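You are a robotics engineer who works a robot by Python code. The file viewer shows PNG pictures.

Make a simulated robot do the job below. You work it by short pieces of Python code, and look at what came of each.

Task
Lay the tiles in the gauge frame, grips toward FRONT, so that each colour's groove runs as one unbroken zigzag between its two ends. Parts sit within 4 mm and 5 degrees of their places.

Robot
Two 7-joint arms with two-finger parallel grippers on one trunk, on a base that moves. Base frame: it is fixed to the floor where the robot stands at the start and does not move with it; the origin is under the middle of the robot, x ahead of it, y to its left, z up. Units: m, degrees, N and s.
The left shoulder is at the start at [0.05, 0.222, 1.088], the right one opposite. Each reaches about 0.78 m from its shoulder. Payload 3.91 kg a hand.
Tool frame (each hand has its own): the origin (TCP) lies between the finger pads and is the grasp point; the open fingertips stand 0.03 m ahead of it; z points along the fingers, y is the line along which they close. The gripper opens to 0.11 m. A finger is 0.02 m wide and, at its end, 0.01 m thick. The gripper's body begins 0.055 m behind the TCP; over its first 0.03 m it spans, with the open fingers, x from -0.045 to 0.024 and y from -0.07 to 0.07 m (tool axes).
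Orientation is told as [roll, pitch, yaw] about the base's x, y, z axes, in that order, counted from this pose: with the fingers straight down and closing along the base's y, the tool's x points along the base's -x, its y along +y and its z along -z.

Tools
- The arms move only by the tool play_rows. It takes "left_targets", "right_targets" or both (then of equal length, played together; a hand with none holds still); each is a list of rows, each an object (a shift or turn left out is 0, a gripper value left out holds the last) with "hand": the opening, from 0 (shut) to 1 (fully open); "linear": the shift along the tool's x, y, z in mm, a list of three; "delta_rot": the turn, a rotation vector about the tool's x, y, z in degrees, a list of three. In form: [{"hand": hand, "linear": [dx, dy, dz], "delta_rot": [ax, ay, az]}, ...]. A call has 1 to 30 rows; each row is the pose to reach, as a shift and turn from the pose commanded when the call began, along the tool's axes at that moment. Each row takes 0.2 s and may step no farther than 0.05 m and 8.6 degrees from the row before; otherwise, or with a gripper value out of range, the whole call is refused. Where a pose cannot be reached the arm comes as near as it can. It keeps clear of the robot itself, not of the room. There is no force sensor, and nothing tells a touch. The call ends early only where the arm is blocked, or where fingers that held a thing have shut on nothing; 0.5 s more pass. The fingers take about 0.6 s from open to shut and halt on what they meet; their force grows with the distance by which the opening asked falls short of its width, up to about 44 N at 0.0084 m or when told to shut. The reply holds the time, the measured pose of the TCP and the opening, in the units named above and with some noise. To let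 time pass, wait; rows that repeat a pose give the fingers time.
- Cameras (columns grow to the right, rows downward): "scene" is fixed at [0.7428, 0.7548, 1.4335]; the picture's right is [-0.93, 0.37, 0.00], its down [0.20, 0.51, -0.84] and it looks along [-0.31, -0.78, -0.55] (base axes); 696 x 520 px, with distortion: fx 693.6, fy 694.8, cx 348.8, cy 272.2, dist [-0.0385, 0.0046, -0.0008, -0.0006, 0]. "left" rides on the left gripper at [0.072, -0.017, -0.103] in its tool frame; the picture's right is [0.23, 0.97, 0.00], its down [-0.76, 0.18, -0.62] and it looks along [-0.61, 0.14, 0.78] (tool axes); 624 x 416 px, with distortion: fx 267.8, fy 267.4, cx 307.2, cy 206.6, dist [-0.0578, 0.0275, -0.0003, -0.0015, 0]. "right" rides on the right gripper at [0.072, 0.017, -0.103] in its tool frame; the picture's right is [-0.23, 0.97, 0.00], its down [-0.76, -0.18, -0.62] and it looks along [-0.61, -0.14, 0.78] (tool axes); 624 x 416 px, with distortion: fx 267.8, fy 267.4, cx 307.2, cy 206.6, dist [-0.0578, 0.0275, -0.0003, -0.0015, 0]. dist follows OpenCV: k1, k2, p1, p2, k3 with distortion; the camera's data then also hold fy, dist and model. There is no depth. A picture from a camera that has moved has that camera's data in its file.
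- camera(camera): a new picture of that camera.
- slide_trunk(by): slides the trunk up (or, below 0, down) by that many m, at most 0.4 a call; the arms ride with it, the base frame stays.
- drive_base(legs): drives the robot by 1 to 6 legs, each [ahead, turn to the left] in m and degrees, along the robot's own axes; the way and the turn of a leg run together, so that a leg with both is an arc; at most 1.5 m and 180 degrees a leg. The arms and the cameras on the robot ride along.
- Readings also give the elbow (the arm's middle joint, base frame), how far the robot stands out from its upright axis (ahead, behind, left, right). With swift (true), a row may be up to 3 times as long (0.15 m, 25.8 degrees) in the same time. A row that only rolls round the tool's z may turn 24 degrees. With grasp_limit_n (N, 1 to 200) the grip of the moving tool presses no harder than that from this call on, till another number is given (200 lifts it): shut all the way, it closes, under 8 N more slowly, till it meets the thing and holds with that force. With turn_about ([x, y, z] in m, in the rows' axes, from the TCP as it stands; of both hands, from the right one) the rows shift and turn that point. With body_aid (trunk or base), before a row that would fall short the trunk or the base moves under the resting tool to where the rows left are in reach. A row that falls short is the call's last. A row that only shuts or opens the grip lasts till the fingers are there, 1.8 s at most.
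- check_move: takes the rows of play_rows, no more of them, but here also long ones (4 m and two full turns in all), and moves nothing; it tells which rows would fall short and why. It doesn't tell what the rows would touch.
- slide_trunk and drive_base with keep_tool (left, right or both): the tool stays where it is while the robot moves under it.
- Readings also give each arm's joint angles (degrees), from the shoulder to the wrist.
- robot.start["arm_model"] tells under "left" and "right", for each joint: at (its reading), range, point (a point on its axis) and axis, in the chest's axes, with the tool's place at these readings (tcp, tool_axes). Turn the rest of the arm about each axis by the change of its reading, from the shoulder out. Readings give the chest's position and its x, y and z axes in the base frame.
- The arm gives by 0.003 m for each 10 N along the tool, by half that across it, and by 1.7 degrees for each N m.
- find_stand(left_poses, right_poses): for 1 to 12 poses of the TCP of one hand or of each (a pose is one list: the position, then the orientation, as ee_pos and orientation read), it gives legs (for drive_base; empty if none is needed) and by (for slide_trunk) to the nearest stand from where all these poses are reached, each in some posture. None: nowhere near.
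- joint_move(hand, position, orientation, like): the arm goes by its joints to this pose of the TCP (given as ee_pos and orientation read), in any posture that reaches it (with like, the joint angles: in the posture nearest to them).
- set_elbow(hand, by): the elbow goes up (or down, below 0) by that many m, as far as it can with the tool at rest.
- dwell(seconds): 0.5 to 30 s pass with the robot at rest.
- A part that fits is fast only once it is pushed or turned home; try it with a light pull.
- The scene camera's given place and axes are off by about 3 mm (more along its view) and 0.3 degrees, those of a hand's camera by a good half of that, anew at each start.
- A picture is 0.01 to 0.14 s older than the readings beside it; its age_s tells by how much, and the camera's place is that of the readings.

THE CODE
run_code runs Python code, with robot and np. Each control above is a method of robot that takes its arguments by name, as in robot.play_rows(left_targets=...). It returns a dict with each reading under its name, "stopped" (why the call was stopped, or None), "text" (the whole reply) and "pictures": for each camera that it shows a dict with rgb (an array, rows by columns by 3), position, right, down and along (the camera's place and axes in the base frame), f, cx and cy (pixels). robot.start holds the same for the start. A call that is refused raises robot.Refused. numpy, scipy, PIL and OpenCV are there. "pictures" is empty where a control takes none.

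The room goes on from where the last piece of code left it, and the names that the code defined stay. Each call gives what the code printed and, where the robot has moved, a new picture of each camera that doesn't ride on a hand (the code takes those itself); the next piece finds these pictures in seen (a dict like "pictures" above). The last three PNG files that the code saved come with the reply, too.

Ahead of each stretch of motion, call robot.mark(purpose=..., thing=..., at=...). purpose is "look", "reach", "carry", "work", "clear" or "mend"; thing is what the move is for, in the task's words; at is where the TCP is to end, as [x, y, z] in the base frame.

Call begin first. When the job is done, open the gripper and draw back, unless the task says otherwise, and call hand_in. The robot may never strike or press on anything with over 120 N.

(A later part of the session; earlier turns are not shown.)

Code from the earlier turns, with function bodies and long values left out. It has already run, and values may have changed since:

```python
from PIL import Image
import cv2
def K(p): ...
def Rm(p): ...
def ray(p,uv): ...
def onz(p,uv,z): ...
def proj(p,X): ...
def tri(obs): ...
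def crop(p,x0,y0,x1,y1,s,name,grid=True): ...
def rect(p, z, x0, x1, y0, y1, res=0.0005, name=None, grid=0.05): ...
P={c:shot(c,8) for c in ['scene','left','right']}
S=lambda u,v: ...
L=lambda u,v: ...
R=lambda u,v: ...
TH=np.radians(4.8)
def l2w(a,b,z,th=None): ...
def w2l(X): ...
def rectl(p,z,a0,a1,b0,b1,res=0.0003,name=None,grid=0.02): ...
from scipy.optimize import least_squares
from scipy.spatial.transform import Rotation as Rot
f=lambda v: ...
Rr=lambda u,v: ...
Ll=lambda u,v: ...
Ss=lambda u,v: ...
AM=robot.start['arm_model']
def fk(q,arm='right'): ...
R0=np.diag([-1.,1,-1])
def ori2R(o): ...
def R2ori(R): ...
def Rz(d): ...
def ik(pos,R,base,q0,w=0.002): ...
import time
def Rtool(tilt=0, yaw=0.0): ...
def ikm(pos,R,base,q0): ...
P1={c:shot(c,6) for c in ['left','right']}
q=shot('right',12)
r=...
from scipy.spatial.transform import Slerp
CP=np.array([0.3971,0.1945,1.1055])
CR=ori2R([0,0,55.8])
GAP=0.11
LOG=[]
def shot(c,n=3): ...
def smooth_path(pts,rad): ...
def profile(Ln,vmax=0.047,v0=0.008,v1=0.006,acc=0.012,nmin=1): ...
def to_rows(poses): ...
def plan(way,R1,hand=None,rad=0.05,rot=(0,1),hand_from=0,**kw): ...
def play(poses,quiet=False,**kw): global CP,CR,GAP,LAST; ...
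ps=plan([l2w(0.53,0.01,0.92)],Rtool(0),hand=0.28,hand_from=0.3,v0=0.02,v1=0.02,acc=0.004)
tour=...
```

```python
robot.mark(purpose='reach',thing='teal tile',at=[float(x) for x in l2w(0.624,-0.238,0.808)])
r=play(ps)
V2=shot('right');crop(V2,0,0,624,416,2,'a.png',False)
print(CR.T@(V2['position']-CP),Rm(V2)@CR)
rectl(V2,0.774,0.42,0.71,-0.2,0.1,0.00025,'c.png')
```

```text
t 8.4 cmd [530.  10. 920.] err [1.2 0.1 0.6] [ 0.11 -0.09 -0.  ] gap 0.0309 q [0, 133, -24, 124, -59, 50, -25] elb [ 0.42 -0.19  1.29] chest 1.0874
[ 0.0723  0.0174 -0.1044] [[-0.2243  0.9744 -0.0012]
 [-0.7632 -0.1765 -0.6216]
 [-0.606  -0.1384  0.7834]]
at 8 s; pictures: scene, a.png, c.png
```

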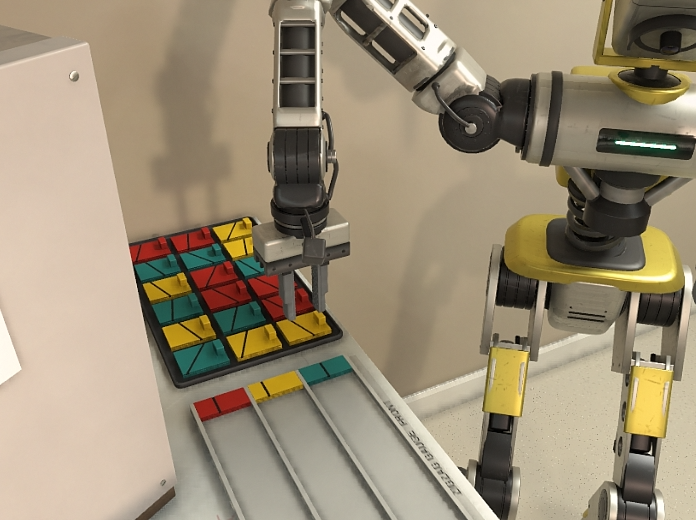

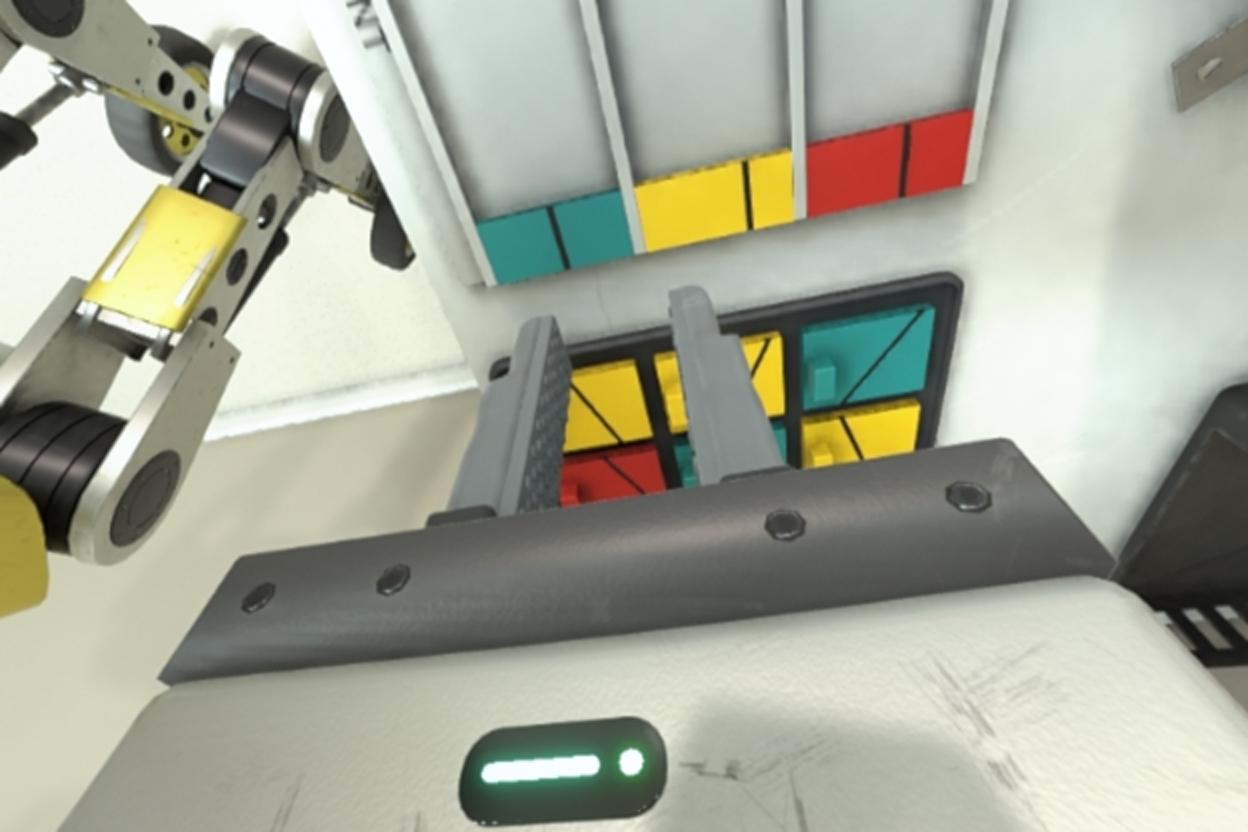

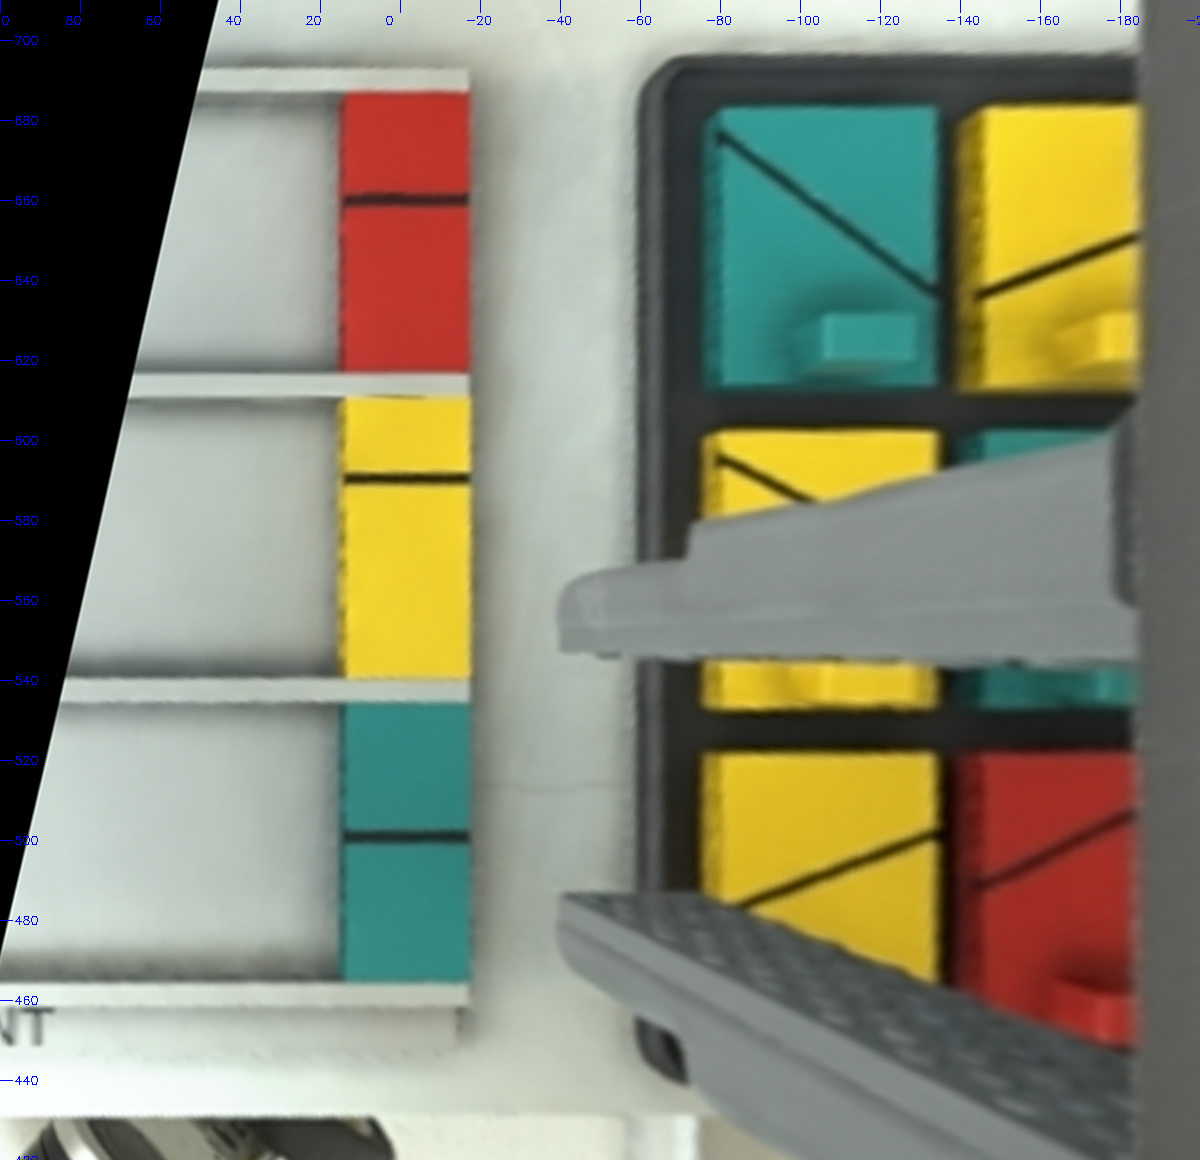

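```python
ps=plan([l2w(0.6235,-0.238,0.875),l2w(0.6235,-0.238,0.835)],Rtool(0),rad=[(0.08,0.03)],v0=0.015)
r=play(ps)
V3=shot('right',6);crop(V3,0,0,624,416,2,'a.png',False)
print(CR.T@(V3['position']-CP),Rm(V3)@CR)
rectl(V3,0.774,0.5,0.71,-0.34,-0.14,0.0002,'c.png')
```

```text
t 10.9 cmd [ 623.5 -238.   835. ] err [0.9 0.4 1.3] [ 0.11 -0.09  0.2 ] gap 0.0309 q [26, 120, -76, 93, -56, 48, -76] elb [ 0.41 -0.27  1.21] chest 1.0874
[ 0.0731  0.0169 -0.1035] [[-0.2217  0.9752 -0.0003]
 [-0.7619 -0.1734 -0.6241]
 [-0.6087 -0.1381  0.7813]]
at 11 s; pictures: scene, a.png, c.png
```

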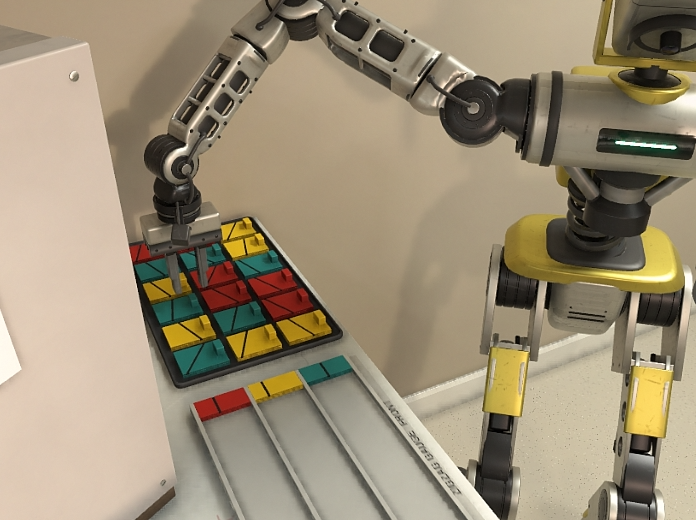

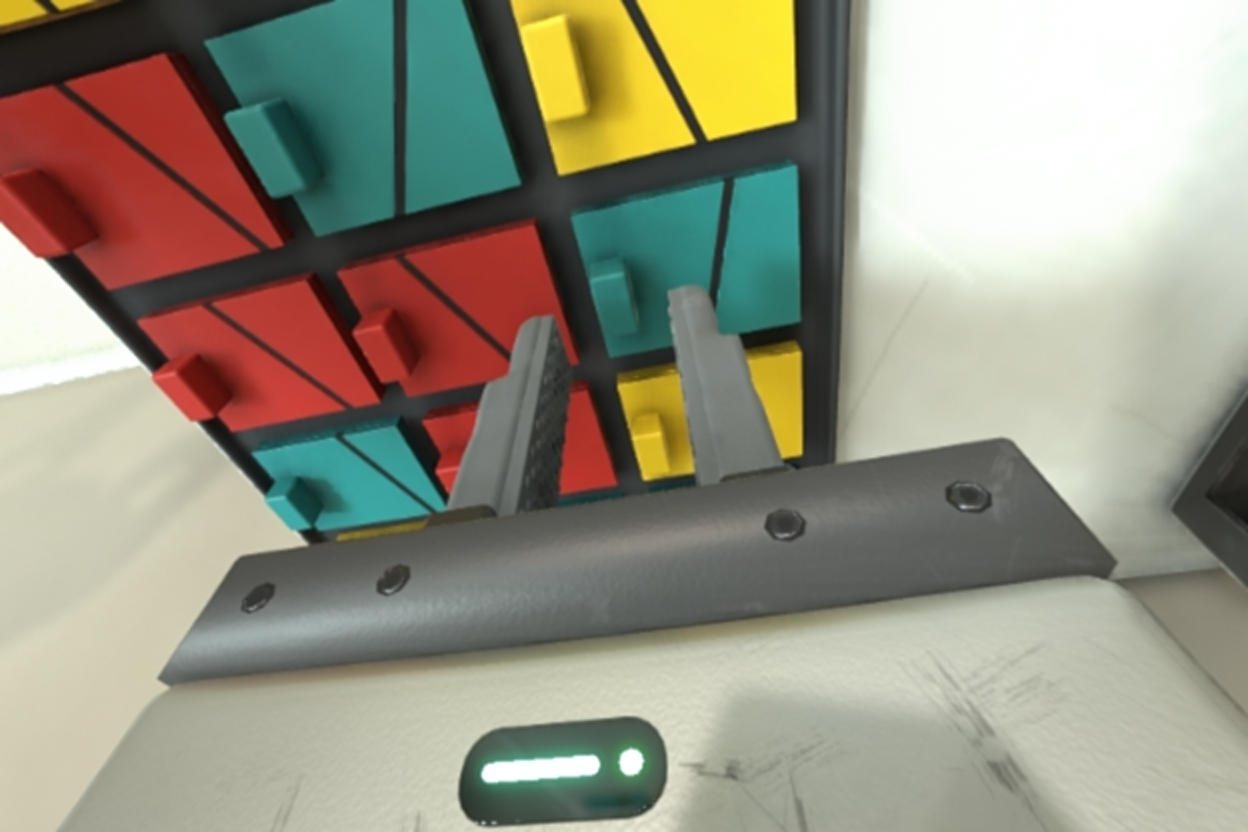

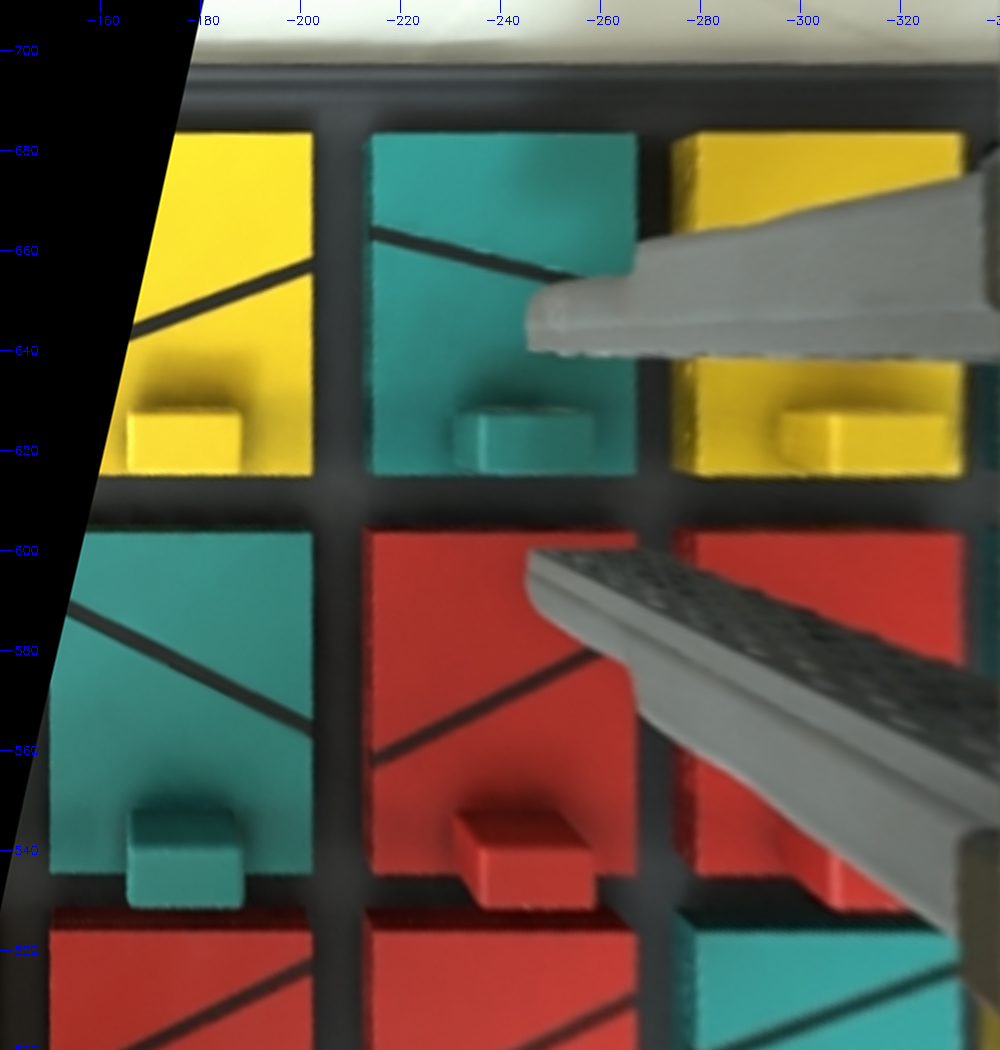

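```python
from scipy.ndimage import map_coordinates
LV={(2,1):(0,6),(2,2):(6,3),(2,3):(2,4),(2,4):(4,1),(2,5):(5,2),(2,6):(0,3),
    (1,1):(0,4),(1,2):(1,5),(1,3):(6,2),(1,4):(1,6),(1,5):(6,1),(1,6):(2,4),
    (0,1):(5,2),(0,2):(4,0),(0,3):(5,1),(0,4):(3,0),(0,5):(3,5),(0,6):(1,6)}
ORDER={0:[(0,4),(2,1),(1,5),(1,2),(2,5),(2,3)],1:[(1,1),(2,4),(0,6),(2,2),(0,5),(0,1)],2:[(0,3),(1,4),(1,3),(1,6),(0,2),(2,6)]} # left to right
ENDS={0:(3,4),1:(0,2),2:(5,3)};COL=['teal','yellow','red']
for k,o in ORDER.items():
    ch=[ENDS[k][0]]+[x for t in o for x in LV[t]]+[ENDS[k][1]];assert ch[0::2]==ch[1::2]
# all in mm, local frame
M=dict(ta=488.5,tb=-110.,tth=0.,tz=774.,pa=80.3,pb=65.2,W=53.,D=68.3,T=8.,g0=27.,gs=6.8,ka=-23.5,kw=20.,kd=10.,kh=16.,
       fa=499.5,fb=16.,fth=0.,fz=774.,fp=76.2,fw=70.4,fL=323.5,fe=30.5,fT=8.,fg0=28.5)
RL=Rz(np.degrees(TH))
def camL(p): return RL.T@np.array(p['position'])*1000,Rm(p)@RL
def ortho(R):
    u,s,v=np.linalg.svd(R);return u@v
def adj(c,d):
    o,R=c;return o+R.T@d[:3],Rot.from_rotvec(np.radians(d[3:6])).as_matrix()@R
def pj(p,c,X):
    o,R=c;cc=(X-o)@R.T;z=np.maximum(cc[:,2],1)
    x=cc[:,0]/z;y=cc[:,1]/z;k1,k2,p1,p2,k3=p['dist'];r2=x*x+y*y;f=1+k1*r2+k2*r2*r2
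    return np.c_[(x*f+2*p1*x*y+p2*(r2+2*x*x))*p['f']+p['cx'],(y*f+p1*(r2+2*y*y)+2*p2*x*y)*p['fy']+p['cy']]
def rays(p,c,uv):
    n=cv2.undistortPoints(np.ascontiguousarray(uv,float).reshape(-1,1,2),K(p),np.array(p['dist'],float)).reshape(-1,2)
    return np.c_[n,np.ones(len(n))]@c[1]
def cast(o,d,boxes):
    best=np.full(len(d),1e9);idb=np.full(len(d),-1)
    for i,((t,R),lo,hi) in enumerate(boxes):
        oo=R.T@(o-t);dd=d@R;dd=np.where(abs(dd)<1e-9,1e-9,dd)
        t1=(np.array(lo)-oo)/dd;t2=(np.array(hi)-oo)/dd;tn=np.minimum(t1,t2);a=tn.max(1);b=np.maximum(t1,t2).min(1)
        h=(a<b)&(a>0)&(a<best);best[h]=a[h];idb[h]=i*3+tn.argmax(1)[h]
    return best,idb
def tray_pose(M,k):
    R=Rz(M['tth']);return np.array([M['ta'],M['tb'],M['tz']])+R@[k[0]*M['pa'],-(k[1]-1)*M['pb'],0],R
def frame_pose(M): return np.array([M['fa'],M['fb'],M['fz']]),Rz(M['fth'])
def tile_boxes(M,T):
    return [(T,[-M['D']/2,-M['W']/2,-M['T']],[M['D']/2,M['W']/2,0]),(T,[M['ka']-M['kd']/2,-M['kw']/2,0],[M['ka']+M['kd']/2,M['kw']/2,M['kh']])]
def frame_boxes(M,T):
    B=[];w=M['fw']/2;e=M['fe'];Ln=M['fL']
    for i in range(3):
        a=i*M['fp'];B+=[(T,[a-w,-e,-M['fT']],[a+w,0,0]),(T,[a-w,Ln,-M['fT']],[a+w,Ln+e,0])]
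    for i in range(4):
        a=i*M['fp'];B.append((T,[a-M['fp']+w,-e,-M['fT']],[a-w,Ln+e,0]))
    return B
MOUNT={}
for c,tp in(('right',[0.072,0.017,-0.103]),('left',[0.072,-0.017,-0.103])):
    MOUNT[c]=(np.array(tp)*1000,ortho(Rm(P[c])@R0))
def hand_boxes(p,c):
    if p['cam']=='scene': return [((np.zeros(3),np.eye(3)),[738,40,760],[1200,118,1310])]
    tp,Rc=MOUNT[p['cam']];R=c[1].T@Rc;T=(c[0]-R@tp,R);g=p['gap']*500
    B=[(T,[-26,-56,-110],[26,56,-53])]
    for s in(1,-1):
        for x,y1,z0,z1 in((11.5,10.5,0,31.5),(13,17,-55,11),(15,18,-55,-38)):
            ys=sorted([s*(g-1),s*(g+y1)]);B.append((T,[-x,ys[0],z0],[x,ys[1],z1]))
    return B
def tile_edges(M,k):
    d,w,T=M['D']/2,M['W']/2,M['T'];l=[M['g0']-M['gs']*x for x in LV[k]]
    E=[([l[0],w,0],[l[1],-w,0])]
    for z in(0,-T): E+=[([d,-w,z],[d,w,z]),([-d,-w,z],[-d,w,z]),([-d,w,z],[d,w,z]),([-d,-w,z],[d,-w,z])]
    return np.array(E,float)
TK=['g']+['e']*8
def frame_edges(M):
    E=[];w=M['fw']/2;e=M['fe'];Ln=M['fL']
    for i in range(3):
        a=i*M['fp']
        for b0,b1,lv in((0,-e,ENDS[i][1]),(Ln,Ln+e,ENDS[i][0])):
            g=a+M['fg0']-M['gs']*lv
            E+=[([g,b0,0],[g,b1,0]),([a-w,b0,0],[a-w,b1,0]),([a+w,b0,0],[a+w,b1,0]),([a-w,b1,0],[a+w,b1,0]),([a-w,b0,0],[a+w,b0,0]),([a-w,b0,-M['fT']],[a+w,b0,-M['fT']])]
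    for i in range(3):
        a=i*M['fp'];E+=[([a-w,0,0],[a-w,Ln,0]),([a+w,0,0],[a+w,Ln,0])]
    return np.array(E,float)
FK=['g','e','e','e','e','e']*6+['r']*6
def samp(img,uv):
    return np.stack([map_coordinates(img[ch],[uv[...,1],uv[...,0]],order=3,prefilter=False,mode='nearest') for ch in range(3)],-1)
from scipy.ndimage import spline_filter
def measure(p,c,T,E,kinds,boxes,win=3.,clear=3.,step=4.):
    if 'sp' not in p: p['sp']=[spline_filter(p['rgb'][...,ch].astype(float),3) for ch in range(3)]
    H,Wd=p['rgb'].shape[:2];X=E.reshape(-1,3)@T[1].T+T[0];X=X.reshape(-1,2,3);ei=[];ts=[]
    for i,(A,B) in enumerate(X):
        tt=np.linspace(0,1,200);uv=pj(p,c,A+tt[:,None]*(B-A));ins=(uv[:,0]>5)&(uv[:,0]<Wd-6)&(uv[:,1]>5)&(uv[:,1]<H-6)
        if ins.sum()<3: continue
        tt=tt[ins];uv=uv[ins];s=np.r_[0,np.cumsum(np.linalg.norm(np.diff(uv,axis=0),axis=1))]
        if s[-1]<8: continue
        t=np.interp(np.linspace(3.5,s[-1]-3.5,max(1,int((s[-1]-7)/step)+1)),s,tt);ei+=[i]*len(t);ts+=list(t)
    if not ei: return None
    ei=np.array(ei);ts=np.array(ts);A=X[ei,0];B=X[ei,1];Q=A+ts[:,None]*(B-A);uv=pj(p,c,Q);tg=pj(p,c,Q+(B-A)*1e-3)-uv;tg/=np.linalg.norm(tg,axis=1,keepdims=True);n=np.c_[-tg[:,1],tg[:,0]]
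    kd=np.array(kinds)[ei]
    dist,_=cast(c[0],Q-c[0],boxes);ok=dist>0.999
    ids=[cast(c[0],rays(p,c,uv+n*o+tg*t_),boxes)[1] for o,t_ in((-clear,-2),(-clear,2),(-.15,0),(.15,0),(clear,-2),(clear,2))]
    ok&=(ids[0]==ids[2])&(ids[1]==ids[2])&(ids[3]==ids[4])&(ids[3]==ids[5])&((ids[2]==ids[3])==(kd=='g'))
    if not ok.any(): return None
    ei,ts,uv,n,tg,kd,Q=[v[ok] for v in(ei,ts,uv,n,tg,kd,Q)]
    o=np.arange(-win-5,win+5.01,.25)
    pr=np.mean([samp(p['sp'],uv[:,None]+n[:,None]*o[None,:,None]+tg[:,None]*t_) for t_ in(-1.5,-.5,.5,1.5)],0)
    out=[];om=(o[1:]+o[:-1])/2
    for j in range(len(ei)):
        if kd[j]=='g':
            y=pr[j]@[.3,.59,.11];bg=np.interp(o,[o[2],o[-3]],[y[:5].mean(),y[-5:].mean()]);g=(1-y/bg)*100;oo=o;mn=18
        else:
            dv=np.diff(pr[j],axis=0)*4;g=np.sqrt((dv**2)@[.3,.59,.11]);oo=om;mn=5
        m=np.where(abs(oo)<=win,g,0).argmax()
        if g[m]<mn or g[m-1]>g[m] or g[m+1]>g[m]: continue
        th=g[m]*.5;l=m;h=m
        while l>0 and g[l-1]>th:l-=1
        while h<len(g)-1 and g[h+1]>th:h+=1
        if l==0 or h==len(g)-1 or (kd[j]!='g' and h-l>14): continue
        w=g[l:h+1]-th;x=(w*oo[l:h+1]).sum()/w.sum()
        out.append(np.r_[ei[j],ts[j],uv[j]+n[j]*x,n[j],g[m]])
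    return np.array(out) if out else None
def resid(p,c,T,E,ob):
    ei=ob[:,0].astype(int);Q=E[ei,0]+ob[:,1:2]*(E[ei,1]-E[ei,0])
    return ((pj(p,c,Q@T[1].T+T[0])-ob[:,2:4])*ob[:,4:6]).sum(1)
VIEWS=[P['scene'],P['left'],P['right'],P1['left'],P1['right'],V2,V3]
DM={c:np.zeros(6) for c in('scene','left','right')};DV=[np.zeros(6) for v in VIEWS]
def vcam(i,DM,DV):
    v=VIEWS[i];o,R=camL(v);return adj(adj((o,ortho(R)),DV[i]),DM[v['cam']])
def collect(win):
    OB=[]
    for i,v in enumerate(VIEWS):
        c=vcam(i,DM,DV);tl=v.get('tiles',list(LV))
        B=hand_boxes(v,c)+frame_boxes(M,frame_pose(M))+[b for k in tl for b in tile_boxes(M,tray_pose(M,k))]+v.get('boxes',[])
        for k in tl:
            ob=measure(v,c,tray_pose(M,k),tile_edges(M,k),TK,B,win)
            if ob is not None: OB.append((i,k,ob))
        ob=measure(v,c,frame_pose(M),frame_edges(M)[:36],FK,B,win)
        if ob is not None: OB.append((i,'f',ob))
    return OB
def ba(OB,free):
    global DV
    nf=len(free);cams=list(DM)
    x0=np.r_[[M[k] for k in free],np.concatenate([DM[c] for c in cams]),np.concatenate(DV)]
    def un(x):
        m=dict(M);m.update(zip(free,x[:nf]));return m,{c:x[nf+6*i:nf+6*i+6] for i,c in enumerate(cams)},list(x[nf+18:].reshape(-1,6))
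    def parts(x):
        m,dm,dv=un(x);cs=[vcam(i,dm,dv) for i in range(len(VIEWS))]
        G={k:(tray_pose(m,k),tile_edges(m,k)) for k in LV};G['f']=(frame_pose(m),frame_edges(m))
        return [resid(VIEWS[i],cs[i],*G[k],ob) for i,k,ob in OB],dm,dv
    def f(x):
        rs,dm,dv=parts(x);r=np.concatenate(rs);r=np.sign(r)*np.sqrt(np.log1p((r/.3)**2))*.3/.6
        return np.r_[r,dm['scene']/[3,3,5,.3,.3,.3],dm['left']/[1.2,1.2,2,.15,.15,.15],dm['right']/[1.2,1.2,2,.15,.15,.15],np.concatenate([d/[.5,.5,.5,.06,.06,.06] for d in dv]),(x[:nf]-x0[:nf])/10]
    s=least_squares(f,x0,method='lm',max_nfev=1500);m,dm,dv=un(s.x);M.update(m);DM.update(dm);DV=dv
    sd=np.sqrt(np.diag(np.linalg.inv(s.jac.T@s.jac)))
    return parts(s.x)[0],dict(zip(free,sd))
FREE=['ta','tb','tth','tz','pa','pb','W','D','T','g0','gs','fa','fb','fth','fz','fp','fw','fL','fe','fT','fg0']
t=time.time()
for win in(3,2,1.5):
    OB=collect(win);rs,sd=ba(OB,FREE);print(time.time()-t)
print({k:(round(float(M[k]),2),round(float(sd[k]),2)) for k in FREE});print(DM);print(np.array(DV))
for i in range(len(VIEWS)):
    r=np.concatenate([x for x,o in zip(rs,OB) if o[0]==i]);print(i,len(r),np.median(abs(r))*1.48)
```

```text
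5.279994964599609
9.275514125823975
12.701571226119995
{'ta': (485.19, 0.37), 'tb': (-106.72, 0.38), 'tth': (-0.04, 0.07), 'tz': (770.28, 1.16), 'pa': (81.96, 0.11), 'pb': (66.4, 0.09), 'W': (53.97, 0.08), 'D': (70.25, 0.1), 'T': (-0.03, 0.05), 'g0': (28.18, 0.13), 'gs': (6.7, 0.04), 'fa': (498.33, 0.39), 'fb': (16.3, 0.46), 'fth': (-0.03, 0.08), 'fz': (772.15, 1.17), 'fp': (76.83, 0.14), 'fw': (70.81, 0.19), 'fL': (324.16, 0.75), 'fe': (31.39, 0.24), 'fT': (7.59, 0.3), 'fg0': (28.24, 0.17)}
{'scene': array([-4.2689, -1.3275,  0.5362,  0.2006, -0.0613,  0.0988]), 'left': array([ 0.9323, -0.3682, -0.91  ,  0.016 ,  0.1657, -0.0728]), 'right': array([-0.8456, -1.2035, -2.0012, -0.1358,  0.0798,  0.0266])}
[[-0.1186 -0.0369  0.0054  0.008  -0.0024  0.004 ]
 [ 0.2483  0.0832  0.0432  0.0211  0.0091 -0.0035]
 [-0.1712  0.3127  0.0141  0.0583 -0.0107  0.0819]
 [-0.0864 -0.1471 -0.1002 -0.0185  0.0174 -0.0082]
 [ 0.1482 -0.1167 -0.23   -0.0005 -0.0248 -0.0239]
 [-0.1522 -0.2819  0.2536 -0.0144  0.0344 -0.034 ]
 [ 0.0289 -0.1226 -0.1634 -0.0651  0.0139 -0.0197]]
0 888 0.10457311179720183
1 697 0.13568670812459513
2 581 0.29457935187143025
3 28 0.07669080924883295
4 346 0.1710127381766229
5 287 0.15611977988715373
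6 1001 0.10136710134860599
at 11 s; pictures: none, as the robot has not moved
```

```python
def overlay(v,c,items,x0,y0,x1,y1,s,name,obs=[]):
    a=crop(v,x0,y0,x1,y1,s,None,False).copy()
    for T,E in items:
        for A,B in E:
            X=(A+np.linspace(0,1,12)[:,None]*(B-A))@T[1].T+T[0]
            if (((X-c[0])@c[1].T)[:,2]<20).any(): continue
            uv=(pj(v,c,X)-[x0,y0]+.5)*s-.5
            if abs(uv).max()<1e5: cv2.polylines(a,[np.round(uv*8).astype(np.int32)],False,(255,0,255),1,cv2.LINE_AA,3)
    for ob in obs:
        for u in (ob[:,2:4]-[x0,y0]+.5)*s-.5: cv2.circle(a,(int(u[0]*8),int(u[1]*8)),12,(0,0,255),-1,cv2.LINE_AA,3)
    Image.fromarray(a).save(name)
crop(V3,260,60,430,250,6,'a.png')
crop(V3,40,10,230,200,6,'b.png')
overlay(V3,vcam(6,DM,DV),[(tray_pose(M,k),tile_edges(M,k)) for k in LV],140,0,440,250,4,'c.png',[o for i,k,o in OB if i==6])
```

```text
at 11 s; pictures: a.png, b.png, c.png
```

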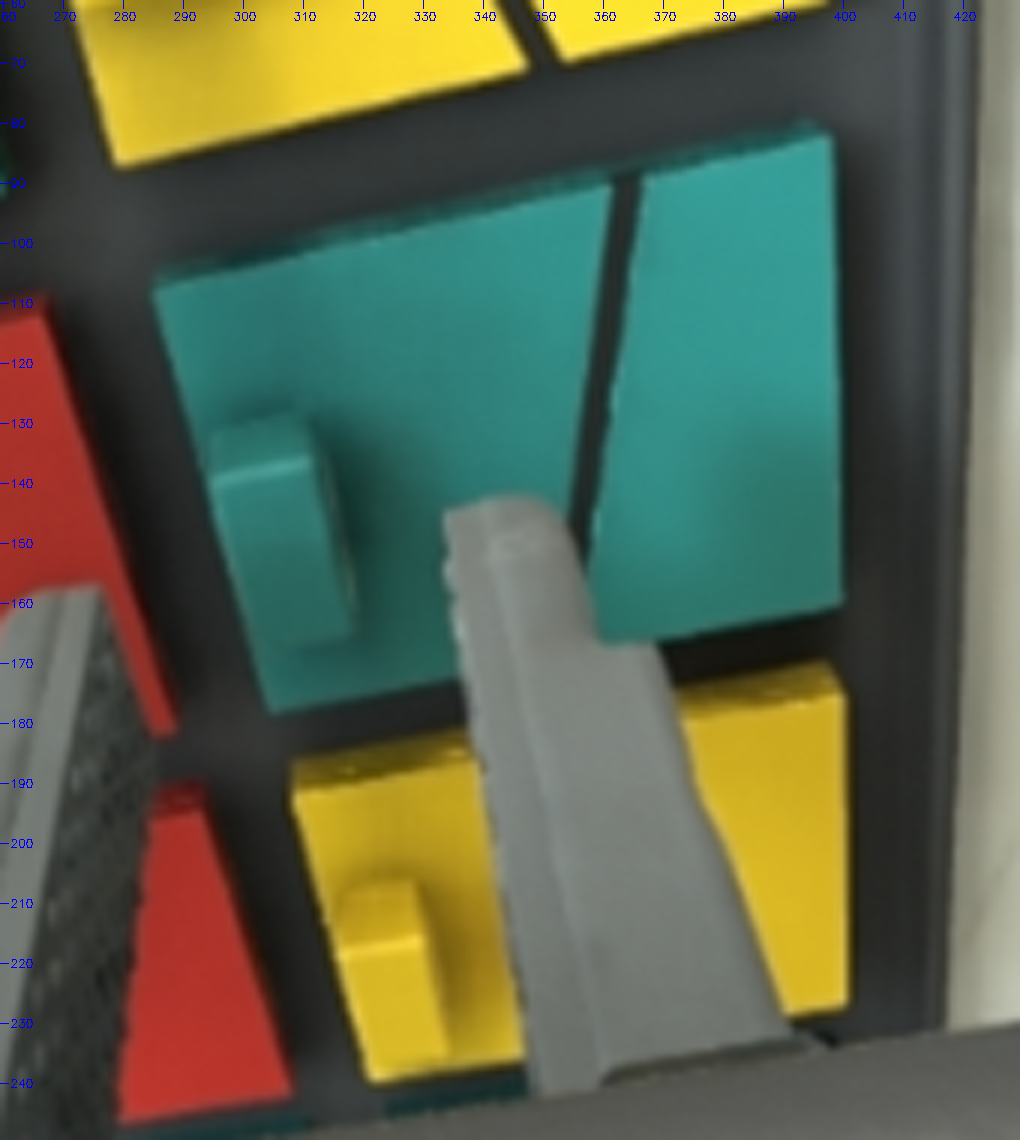

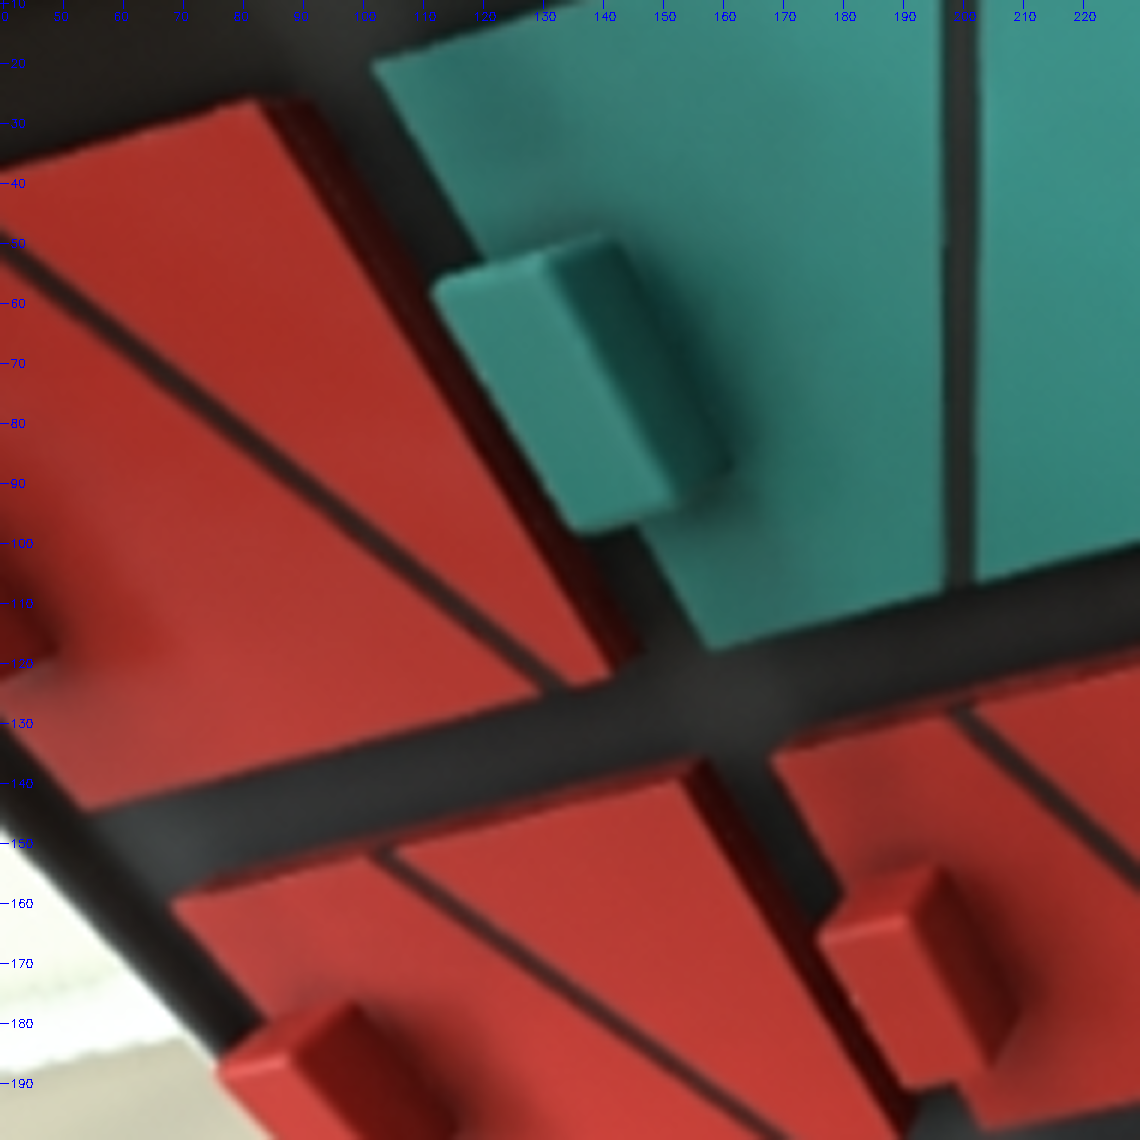

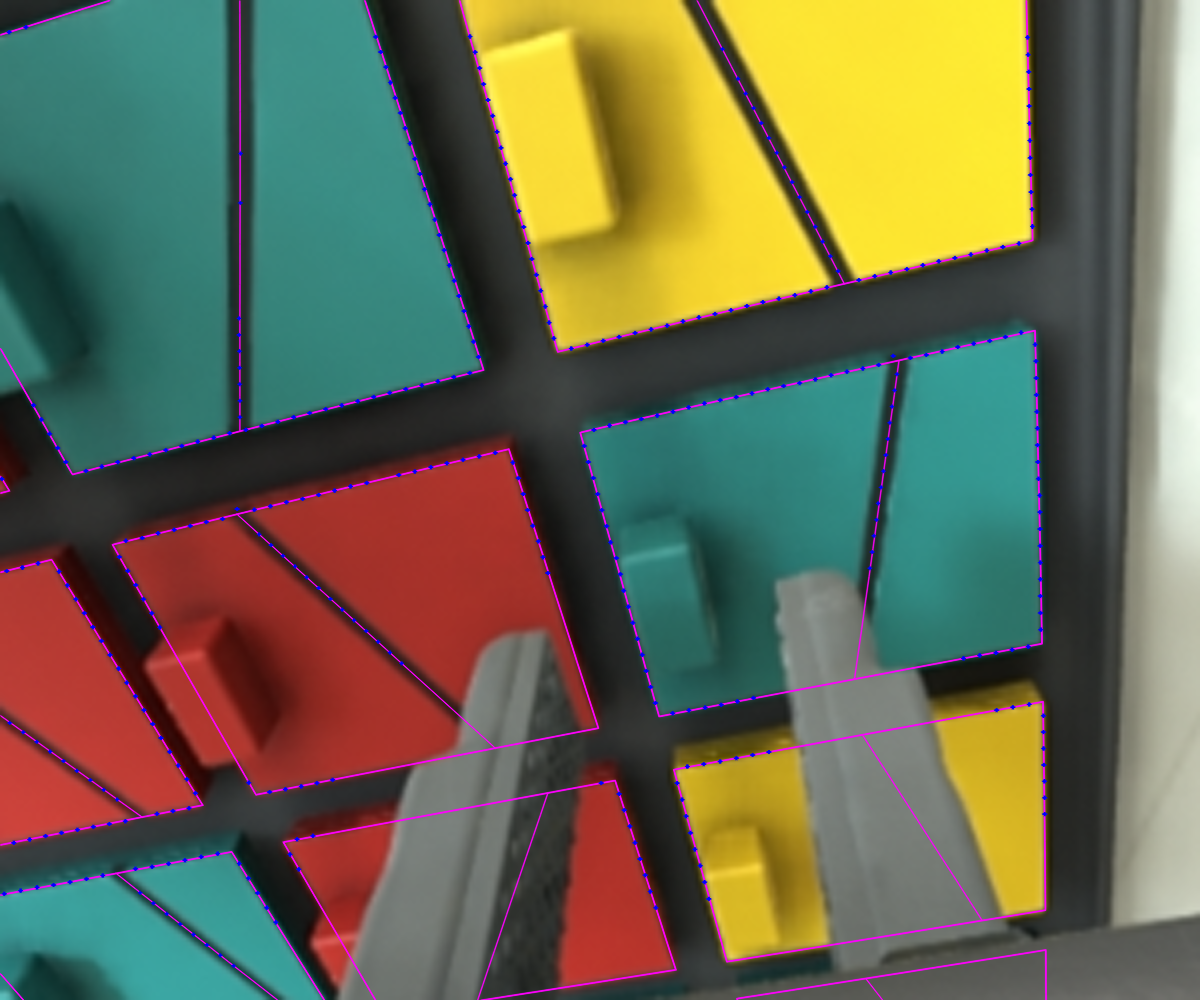

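```python
M['T']=8.;M['fT']=8.
_te=tile_edges
def tile_edges(M,k): return _te(M,k)[:5]
def measure(p,c,T,E,kinds,boxes,win=3.,clear=3.,step=4.,use=None):
    if 'sp' not in p: p['sp']=[spline_filter(p['rgb'][...,ch].astype(float),3) for ch in range(3)]
    H,Wd=p['rgb'].shape[:2];X=E.reshape(-1,3)@T[1].T+T[0];X=X.reshape(-1,2,3);ei=[];ts=[]
    for i,(A,B) in enumerate(X):
        if use is not None and i not in use: continue
        tt=np.linspace(0,1,300);XX=A+tt[:,None]*(B-A);uv=pj(p,c,XX);ins=(uv[:,0]>7)&(uv[:,0]<Wd-8)&(uv[:,1]>7)&(uv[:,1]<H-8)&((XX-c[0])@c[1][2]>30)
        if ins.sum()<3: continue
        tt=tt[ins];uv=uv[ins];s=np.r_[0,np.cumsum(np.linalg.norm(np.diff(uv,axis=0),axis=1))]
        if s[-1]<8: continue
        t=np.interp(np.linspace(3.5,s[-1]-3.5,max(1,int((s[-1]-7)/step)+1)),s,tt);ei+=[i]*len(t);ts+=list(t)
    if not ei: return None
    ei=np.array(ei);ts=np.array(ts);A=X[ei,0];B=X[ei,1];Q=A+ts[:,None]*(B-A);uv=pj(p,c,Q);tg=pj(p,c,Q+(B-A)*1e-3)-uv;tg/=np.linalg.norm(tg,axis=1,keepdims=True);n=np.c_[-tg[:,1],tg[:,0]]
    kd=np.array(kinds)[ei]
    nn=np.cross(B-A,T[1][:,2]);nn/=np.linalg.norm(nn,axis=1,keepdims=True)+1e-9
    hw=abs(((pj(p,c,Q+nn*1.5)-uv)*n).sum(1));cl=np.where(kd=='g',hw+4,clear)[:,None]
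    dist,_=cast(c[0],Q-c[0],boxes);ok=dist>0.999
    ids=[cast(c[0],rays(p,c,uv+n*o+tg*t_),boxes)[1] for o,t_ in((-cl,-2),(-cl,2),(-.15,0),(.15,0),(cl,-2),(cl,2))]
    ok&=(ids[0]==ids[2])&(ids[1]==ids[2])&(ids[3]==ids[4])&(ids[3]==ids[5])&((ids[2]==ids[3])==(kd=='g'))
    if not ok.any(): return None
    ei,ts,uv,n,tg,kd,Q,hw=[v[ok] for v in(ei,ts,uv,n,tg,kd,Q,hw)]
    o=np.arange(-win-8,win+8.01,.25)
    pr=np.mean([samp(p['sp'],uv[:,None]+n[:,None]*o[None,:,None]+tg[:,None]*t_) for t_ in(-1.5,-.5,.5,1.5)],0)
    out=[];om=(o[1:]+o[:-1])/2
    def peak(g,c0,mn):
        m=np.where(abs(om-c0)<=win,g,-1e9).argmax()
        if m==0 or m==len(g)-1 or g[m]<mn or g[m-1]>g[m] or g[m+1]>g[m]: return None
        th=g[m]*.5;l=m;h=m
        while l>0 and g[l-1]>th:l-=1
        while h<len(g)-1 and g[h+1]>th:h+=1
        if l==0 or h==len(g)-1 or h-l>14: return None
        w=g[l:h+1]-th;return (w*om[l:h+1]).sum()/w.sum(),g[m]
    for j in range(len(ei)):
        dv=np.diff(pr[j],axis=0)*4
        if kd[j]=='g':
            y=dv@[.3,.59,.11];a=peak(-y,-max(hw[j],1),3);b=peak(y,max(hw[j],1),3)
            if a is None or b is None or b[0]<a[0]: continue
            x=((a[0]+b[0])/2,a[1])
        else:
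            x=peak(np.sqrt((dv**2)@[.3,.59,.11]),0,5)
            if x is None: continue
        out.append(np.r_[ei[j],ts[j],uv[j]+n[j]*x[0],n[j],x[1]])
    return np.array(out) if out else None
FREE=['ta','tb','tth','tz','pa','pb','W','D','g0','gs','fa','fb','fth','fz','fp','fw','fL','fe','fT','fg0']
for win in(2,1.5):
    OB=collect(win);rs,sd=ba(OB,FREE)
def report():
    print({k:(round(float(M[k]),2),round(float(sd[k]),2)) for k in sd});print(DM);print(np.array(DV))
    for i in range(len(VIEWS)):
        r=np.concatenate([x for x,o in zip(rs,OB) if o[0]==i]);print(i,len(r),round(np.median(abs(r))*1.48,2),end='; ')
report()
a=[crop(P1['right'],190,160,240,210,12,None),crop(P1['right'],395,118,445,168,12,None)]
b=[crop(V3,245,148,295,198,12,None),crop(V3,320,133,370,183,12,None)]
Image.fromarray(np.vstack([np.hstack(a),np.hstack(b)])).save('a.png')
def box_edges(lo,hi):
    E=[]
    for ax in range(3):
        o=[i for i in range(3) if i!=ax]
        for u in(lo,hi):
            for v in(lo,hi):
                A=np.zeros(3);A[o[0]]=u[o[0]];A[o[1]]=v[o[1]];B=A.copy();A[ax]=lo[ax];B[ax]=hi[ax];E.append((A,B))
    return np.array(E)
M['ka']=-26
overlay(V3,vcam(6,DM,DV),[(T,box_edges(lo,hi)) for k in LV for T,lo,hi in tile_boxes(M,tray_pose(M,k))],40,0,420,260,4,'c.png')
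```

```text
{'ta': (485.26, 0.4), 'tb': (-106.76, 0.41), 'tth': (-0.05, 0.07), 'tz': (770.27, 1.18), 'pa': (81.94, 0.13), 'pb': (66.42, 0.1), 'W': (53.95, 0.09), 'D': (70.21, 0.12), 'g0': (28.14, 0.13), 'gs': (6.69, 0.04), 'fa': (498.36, 0.4), 'fb': (16.22, 0.49), 'fth': (-0.03, 0.08), 'fz': (772.1, 1.2), 'fp': (76.84, 0.15), 'fw': (70.82, 0.2), 'fL': (324.41, 0.79), 'fe': (31.35, 0.26), 'fT': (7.6, 0.3), 'fg0': (28.22, 0.17)}
{'scene': array([-4.0429, -1.0863,  0.874 ,  0.1904, -0.0457,  0.0862]), 'left': array([ 1.0811, -0.2865, -1.0357,  0.0113,  0.1693, -0.0716]), 'right': array([-0.8699, -1.2411, -1.9312, -0.1298,  0.0786,  0.0002])}
[[-0.1123 -0.0302  0.0087  0.0076 -0.0018  0.0034]
 [ 0.2659  0.0762  0.0082  0.018   0.0143 -0.0043]
 [-0.1772  0.2465  0.1885  0.0401  0.0069  0.0381]
 [-0.0782 -0.1259 -0.0729 -0.0161  0.0129 -0.0072]
 [ 0.1415 -0.0579 -0.3829 -0.0001 -0.0181 -0.0126]
 [-0.1272 -0.3042  0.2618 -0.0105  0.0223 -0.0154]
 [ 0.0119 -0.0996 -0.1885 -0.0503  0.0014 -0.0101]]
0 404 0.12; 1 265 0.09; 2 136 0.19; 3 23 0.09; 4 192 0.17; 5 187 0.15; 6 527 0.09;
at 11 s; pictures: a.png, c.png
```

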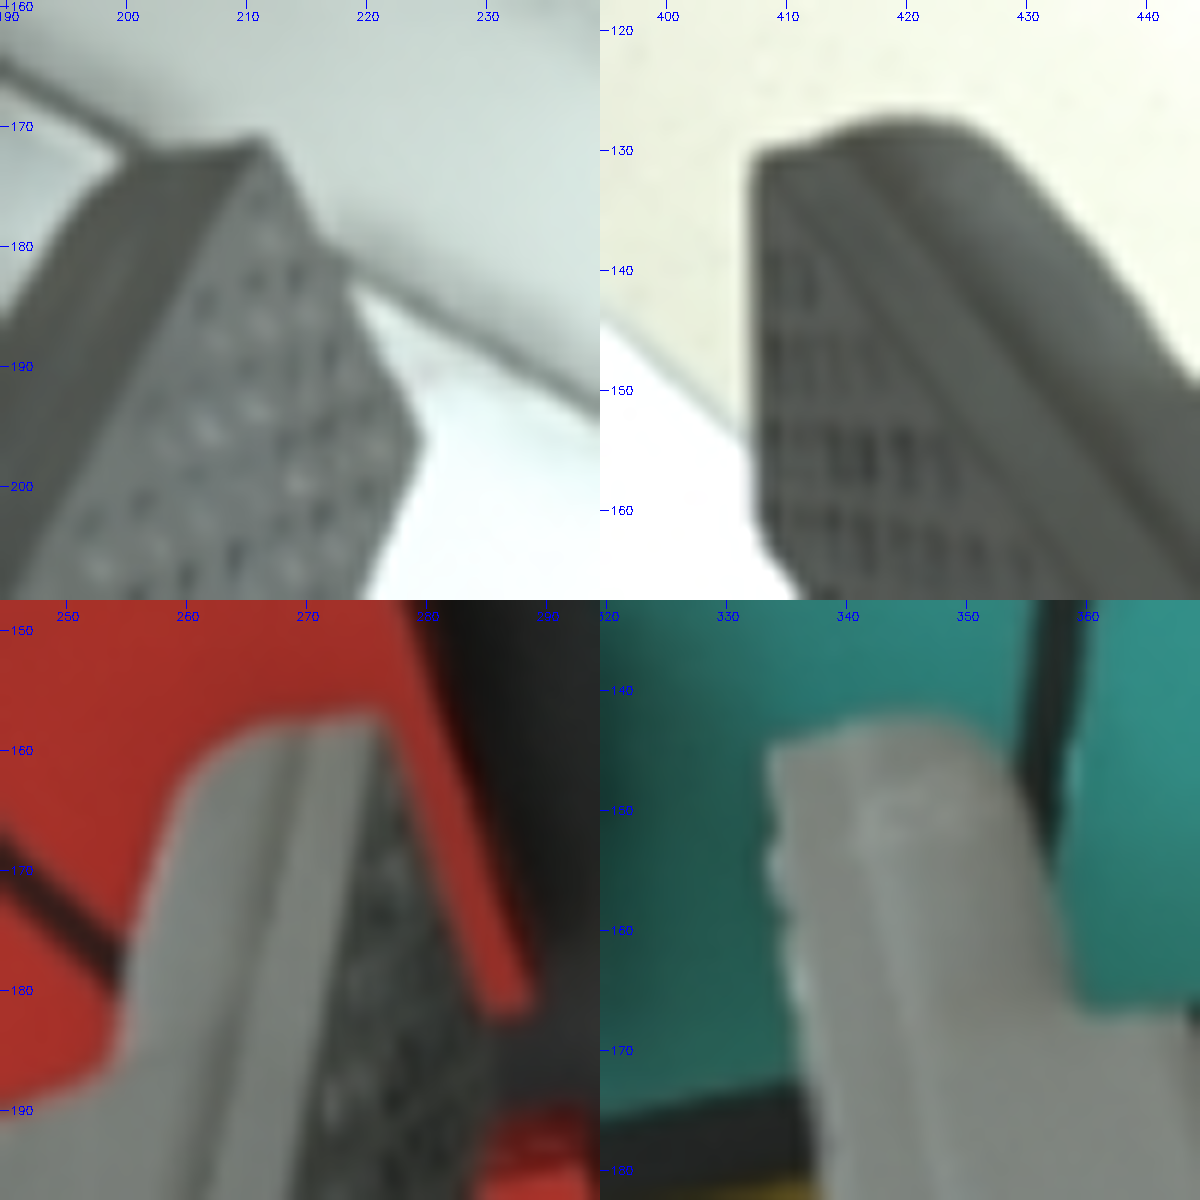

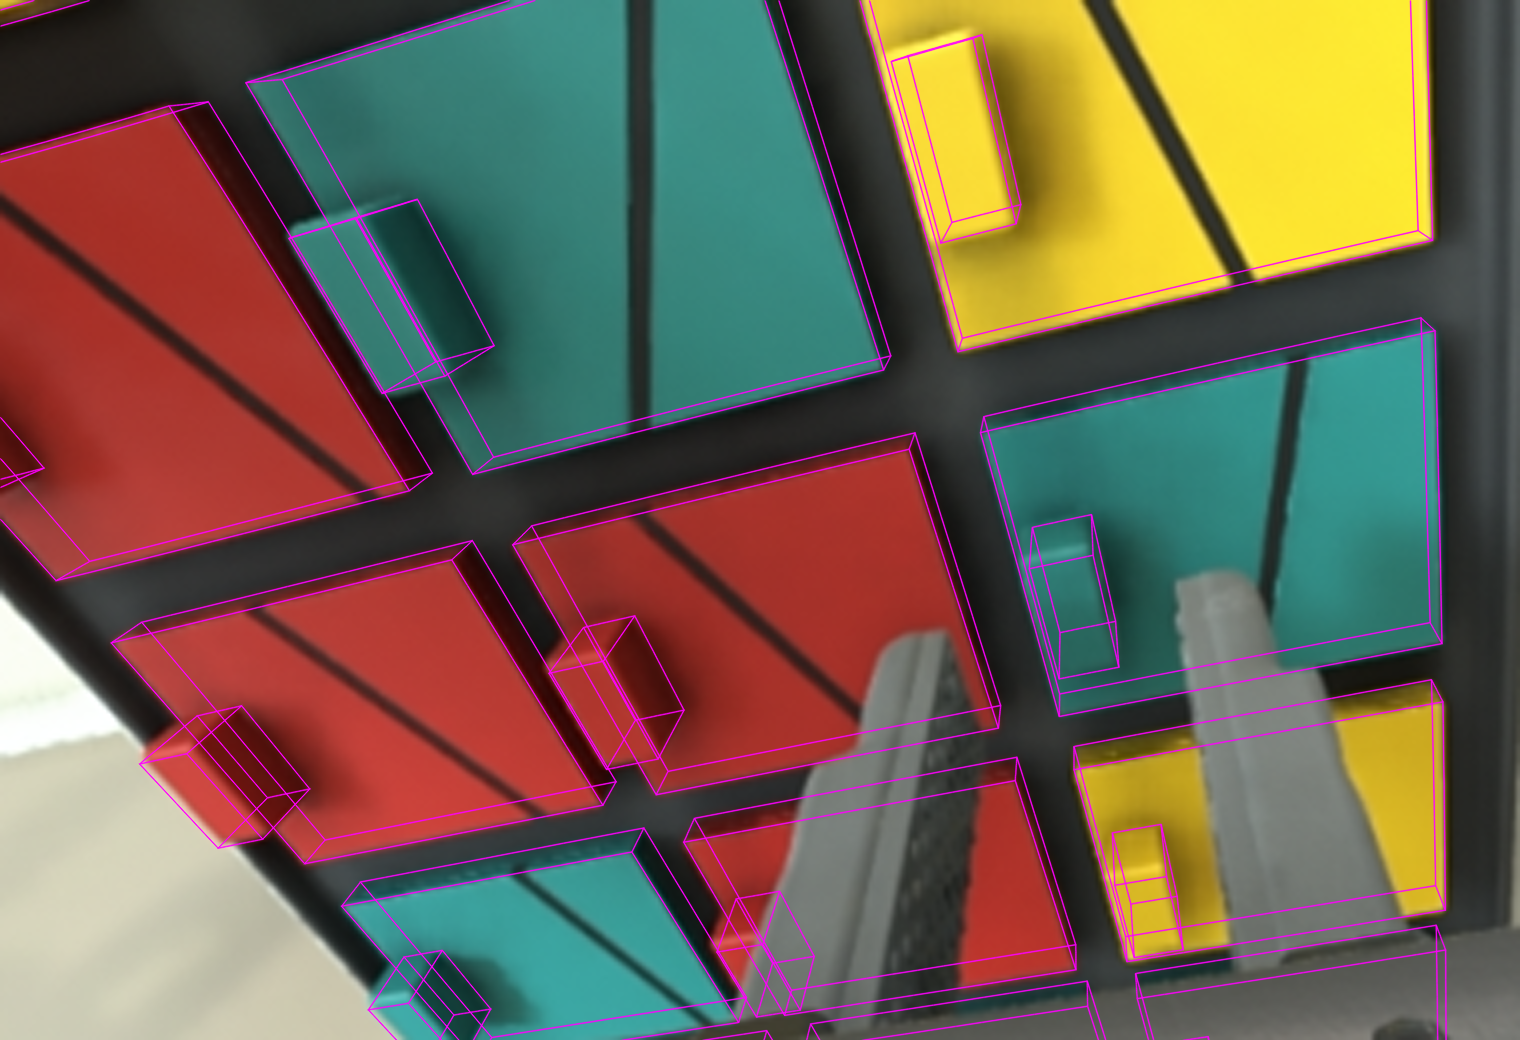

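```python
M.update(ka=-26.,kw=22.,kd=10.,kh=15.)
cm=adj(MOUNT['right'],DM['right']);print('cam in tool by BA',cm[0])
ob=[(1,-1,109.9,211.3,170.3),(-1,-1,109.9,225,196),(1,1,109.9,407.2,130.3),(-1,1,109.9,407.3,162),(1,-1,30.9,276.2,156.3),(1,1,30.9,333.3,144.7)]
def f(x,fr=False):
    X=np.array([[sx*x[3],sy*(g/2+x[4]),30] for sx,sy,g,u,v in ob])
    R=Rot.from_rotvec(np.radians(x[5:8])).as_matrix()@cm[1]
    return np.r_[(pj(V3,(x[:3],R),X)-np.array(ob)[:,3:]).ravel()/.4,x[5:8]/.15]
s=least_squares(f,np.r_[cm[0],10,0,0,0,0]);print(s.x,s.fun*.4)
c=vcam(6,DM,DV);Rt=c[1].T@Rot.from_rotvec(np.radians(s.x[5:8])).as_matrix()@cm[1]
print('tcp by fingers',c[0]-Rt@s.x[:3],'cmd',w2l(CP)*1000,'knob',tray_pose(M,(2,3))[0]+[M['ka'],0,0])
for v,tcp,o in((P['right'],np.array(AM['right']['tcp'])+[0,0,1.088],[0,0,0]),(P1['right'],[0.3971,0.1945,1.1046],[0,0,55.8]),(V2,LOG[0][2],R2ori(LOG[0][3])),(V3,LOG[1][2],R2ori(LOG[1][3]))):
    print(ori2R(o).T@(v['position']-tcp)*1000, Rot.from_matrix(ortho(Rm(v)@ori2R(o)).T@MOUNT['right'][1]).as_rotvec(degrees=True))
```

```text
cam in tool by BA [  74.3151   16.6487 -103.7372]
[  74.9165   17.0089 -104.4594    9.7059    0.7092    0.0448   -0.0538    0.3341] [ 0.1507  0.0527 -0.0543  0.4868 -0.0888 -0.4477 -0.073  -0.3799  0.062   0.292   0.0146  0.0676  0.1193 -0.1434  0.891 ]
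tcp by fingers [ 623.3839 -237.3593  834.8639] cmd [ 623.5 -238.   835. ] knob [ 623.029  -239.7456  770.266 ]
[  73.2   18.1 -102.9] [0. 0. 0.]
[  71.9611   17.1106 -104.5   ] [ 0.1111 -0.0206 -0.1293]
[  72.3788   16.3791 -103.6454] [ 0.0588 -0.0172 -0.2334]
[  72.8433   16.3729 -102.0446] [ 0.1548 -0.1853 -0.1889]
at 11 s; pictures: none, as the robot has not moved
```

```python
def W_(a,b,z): return l2w(a/1000,b/1000,z/1000)
def mark(purpose,thing,at): robot.mark(purpose=purpose,thing=thing,at=[float(x) for x in at])
g=W_(623.0,-240.2,803.3)
mark('reach','teal tile',g)
ps=plan([g],Rtool(0),v0=0.012,v1=0.006);ps.append((g,Rtool(0),0.0))
r=play(ps)
V4=shot('right',6);crop(V4,160,0,480,260,4,'a.png',False)
print(CR.T@(V4['position']-CP))
```

```text
t 12.2 cmd [ 623.  -240.2  803.3] err [0.7 0.3 1.3] [ 0.11 -0.09  0.2 ] gap 0.0108 q [26, 116, -79, 91, -56, 44, -76] elb [ 0.42 -0.27  1.19] chest 1.0874
[ 0.0732  0.0159 -0.1041]
at 12 s; pictures: scene, a.png
```

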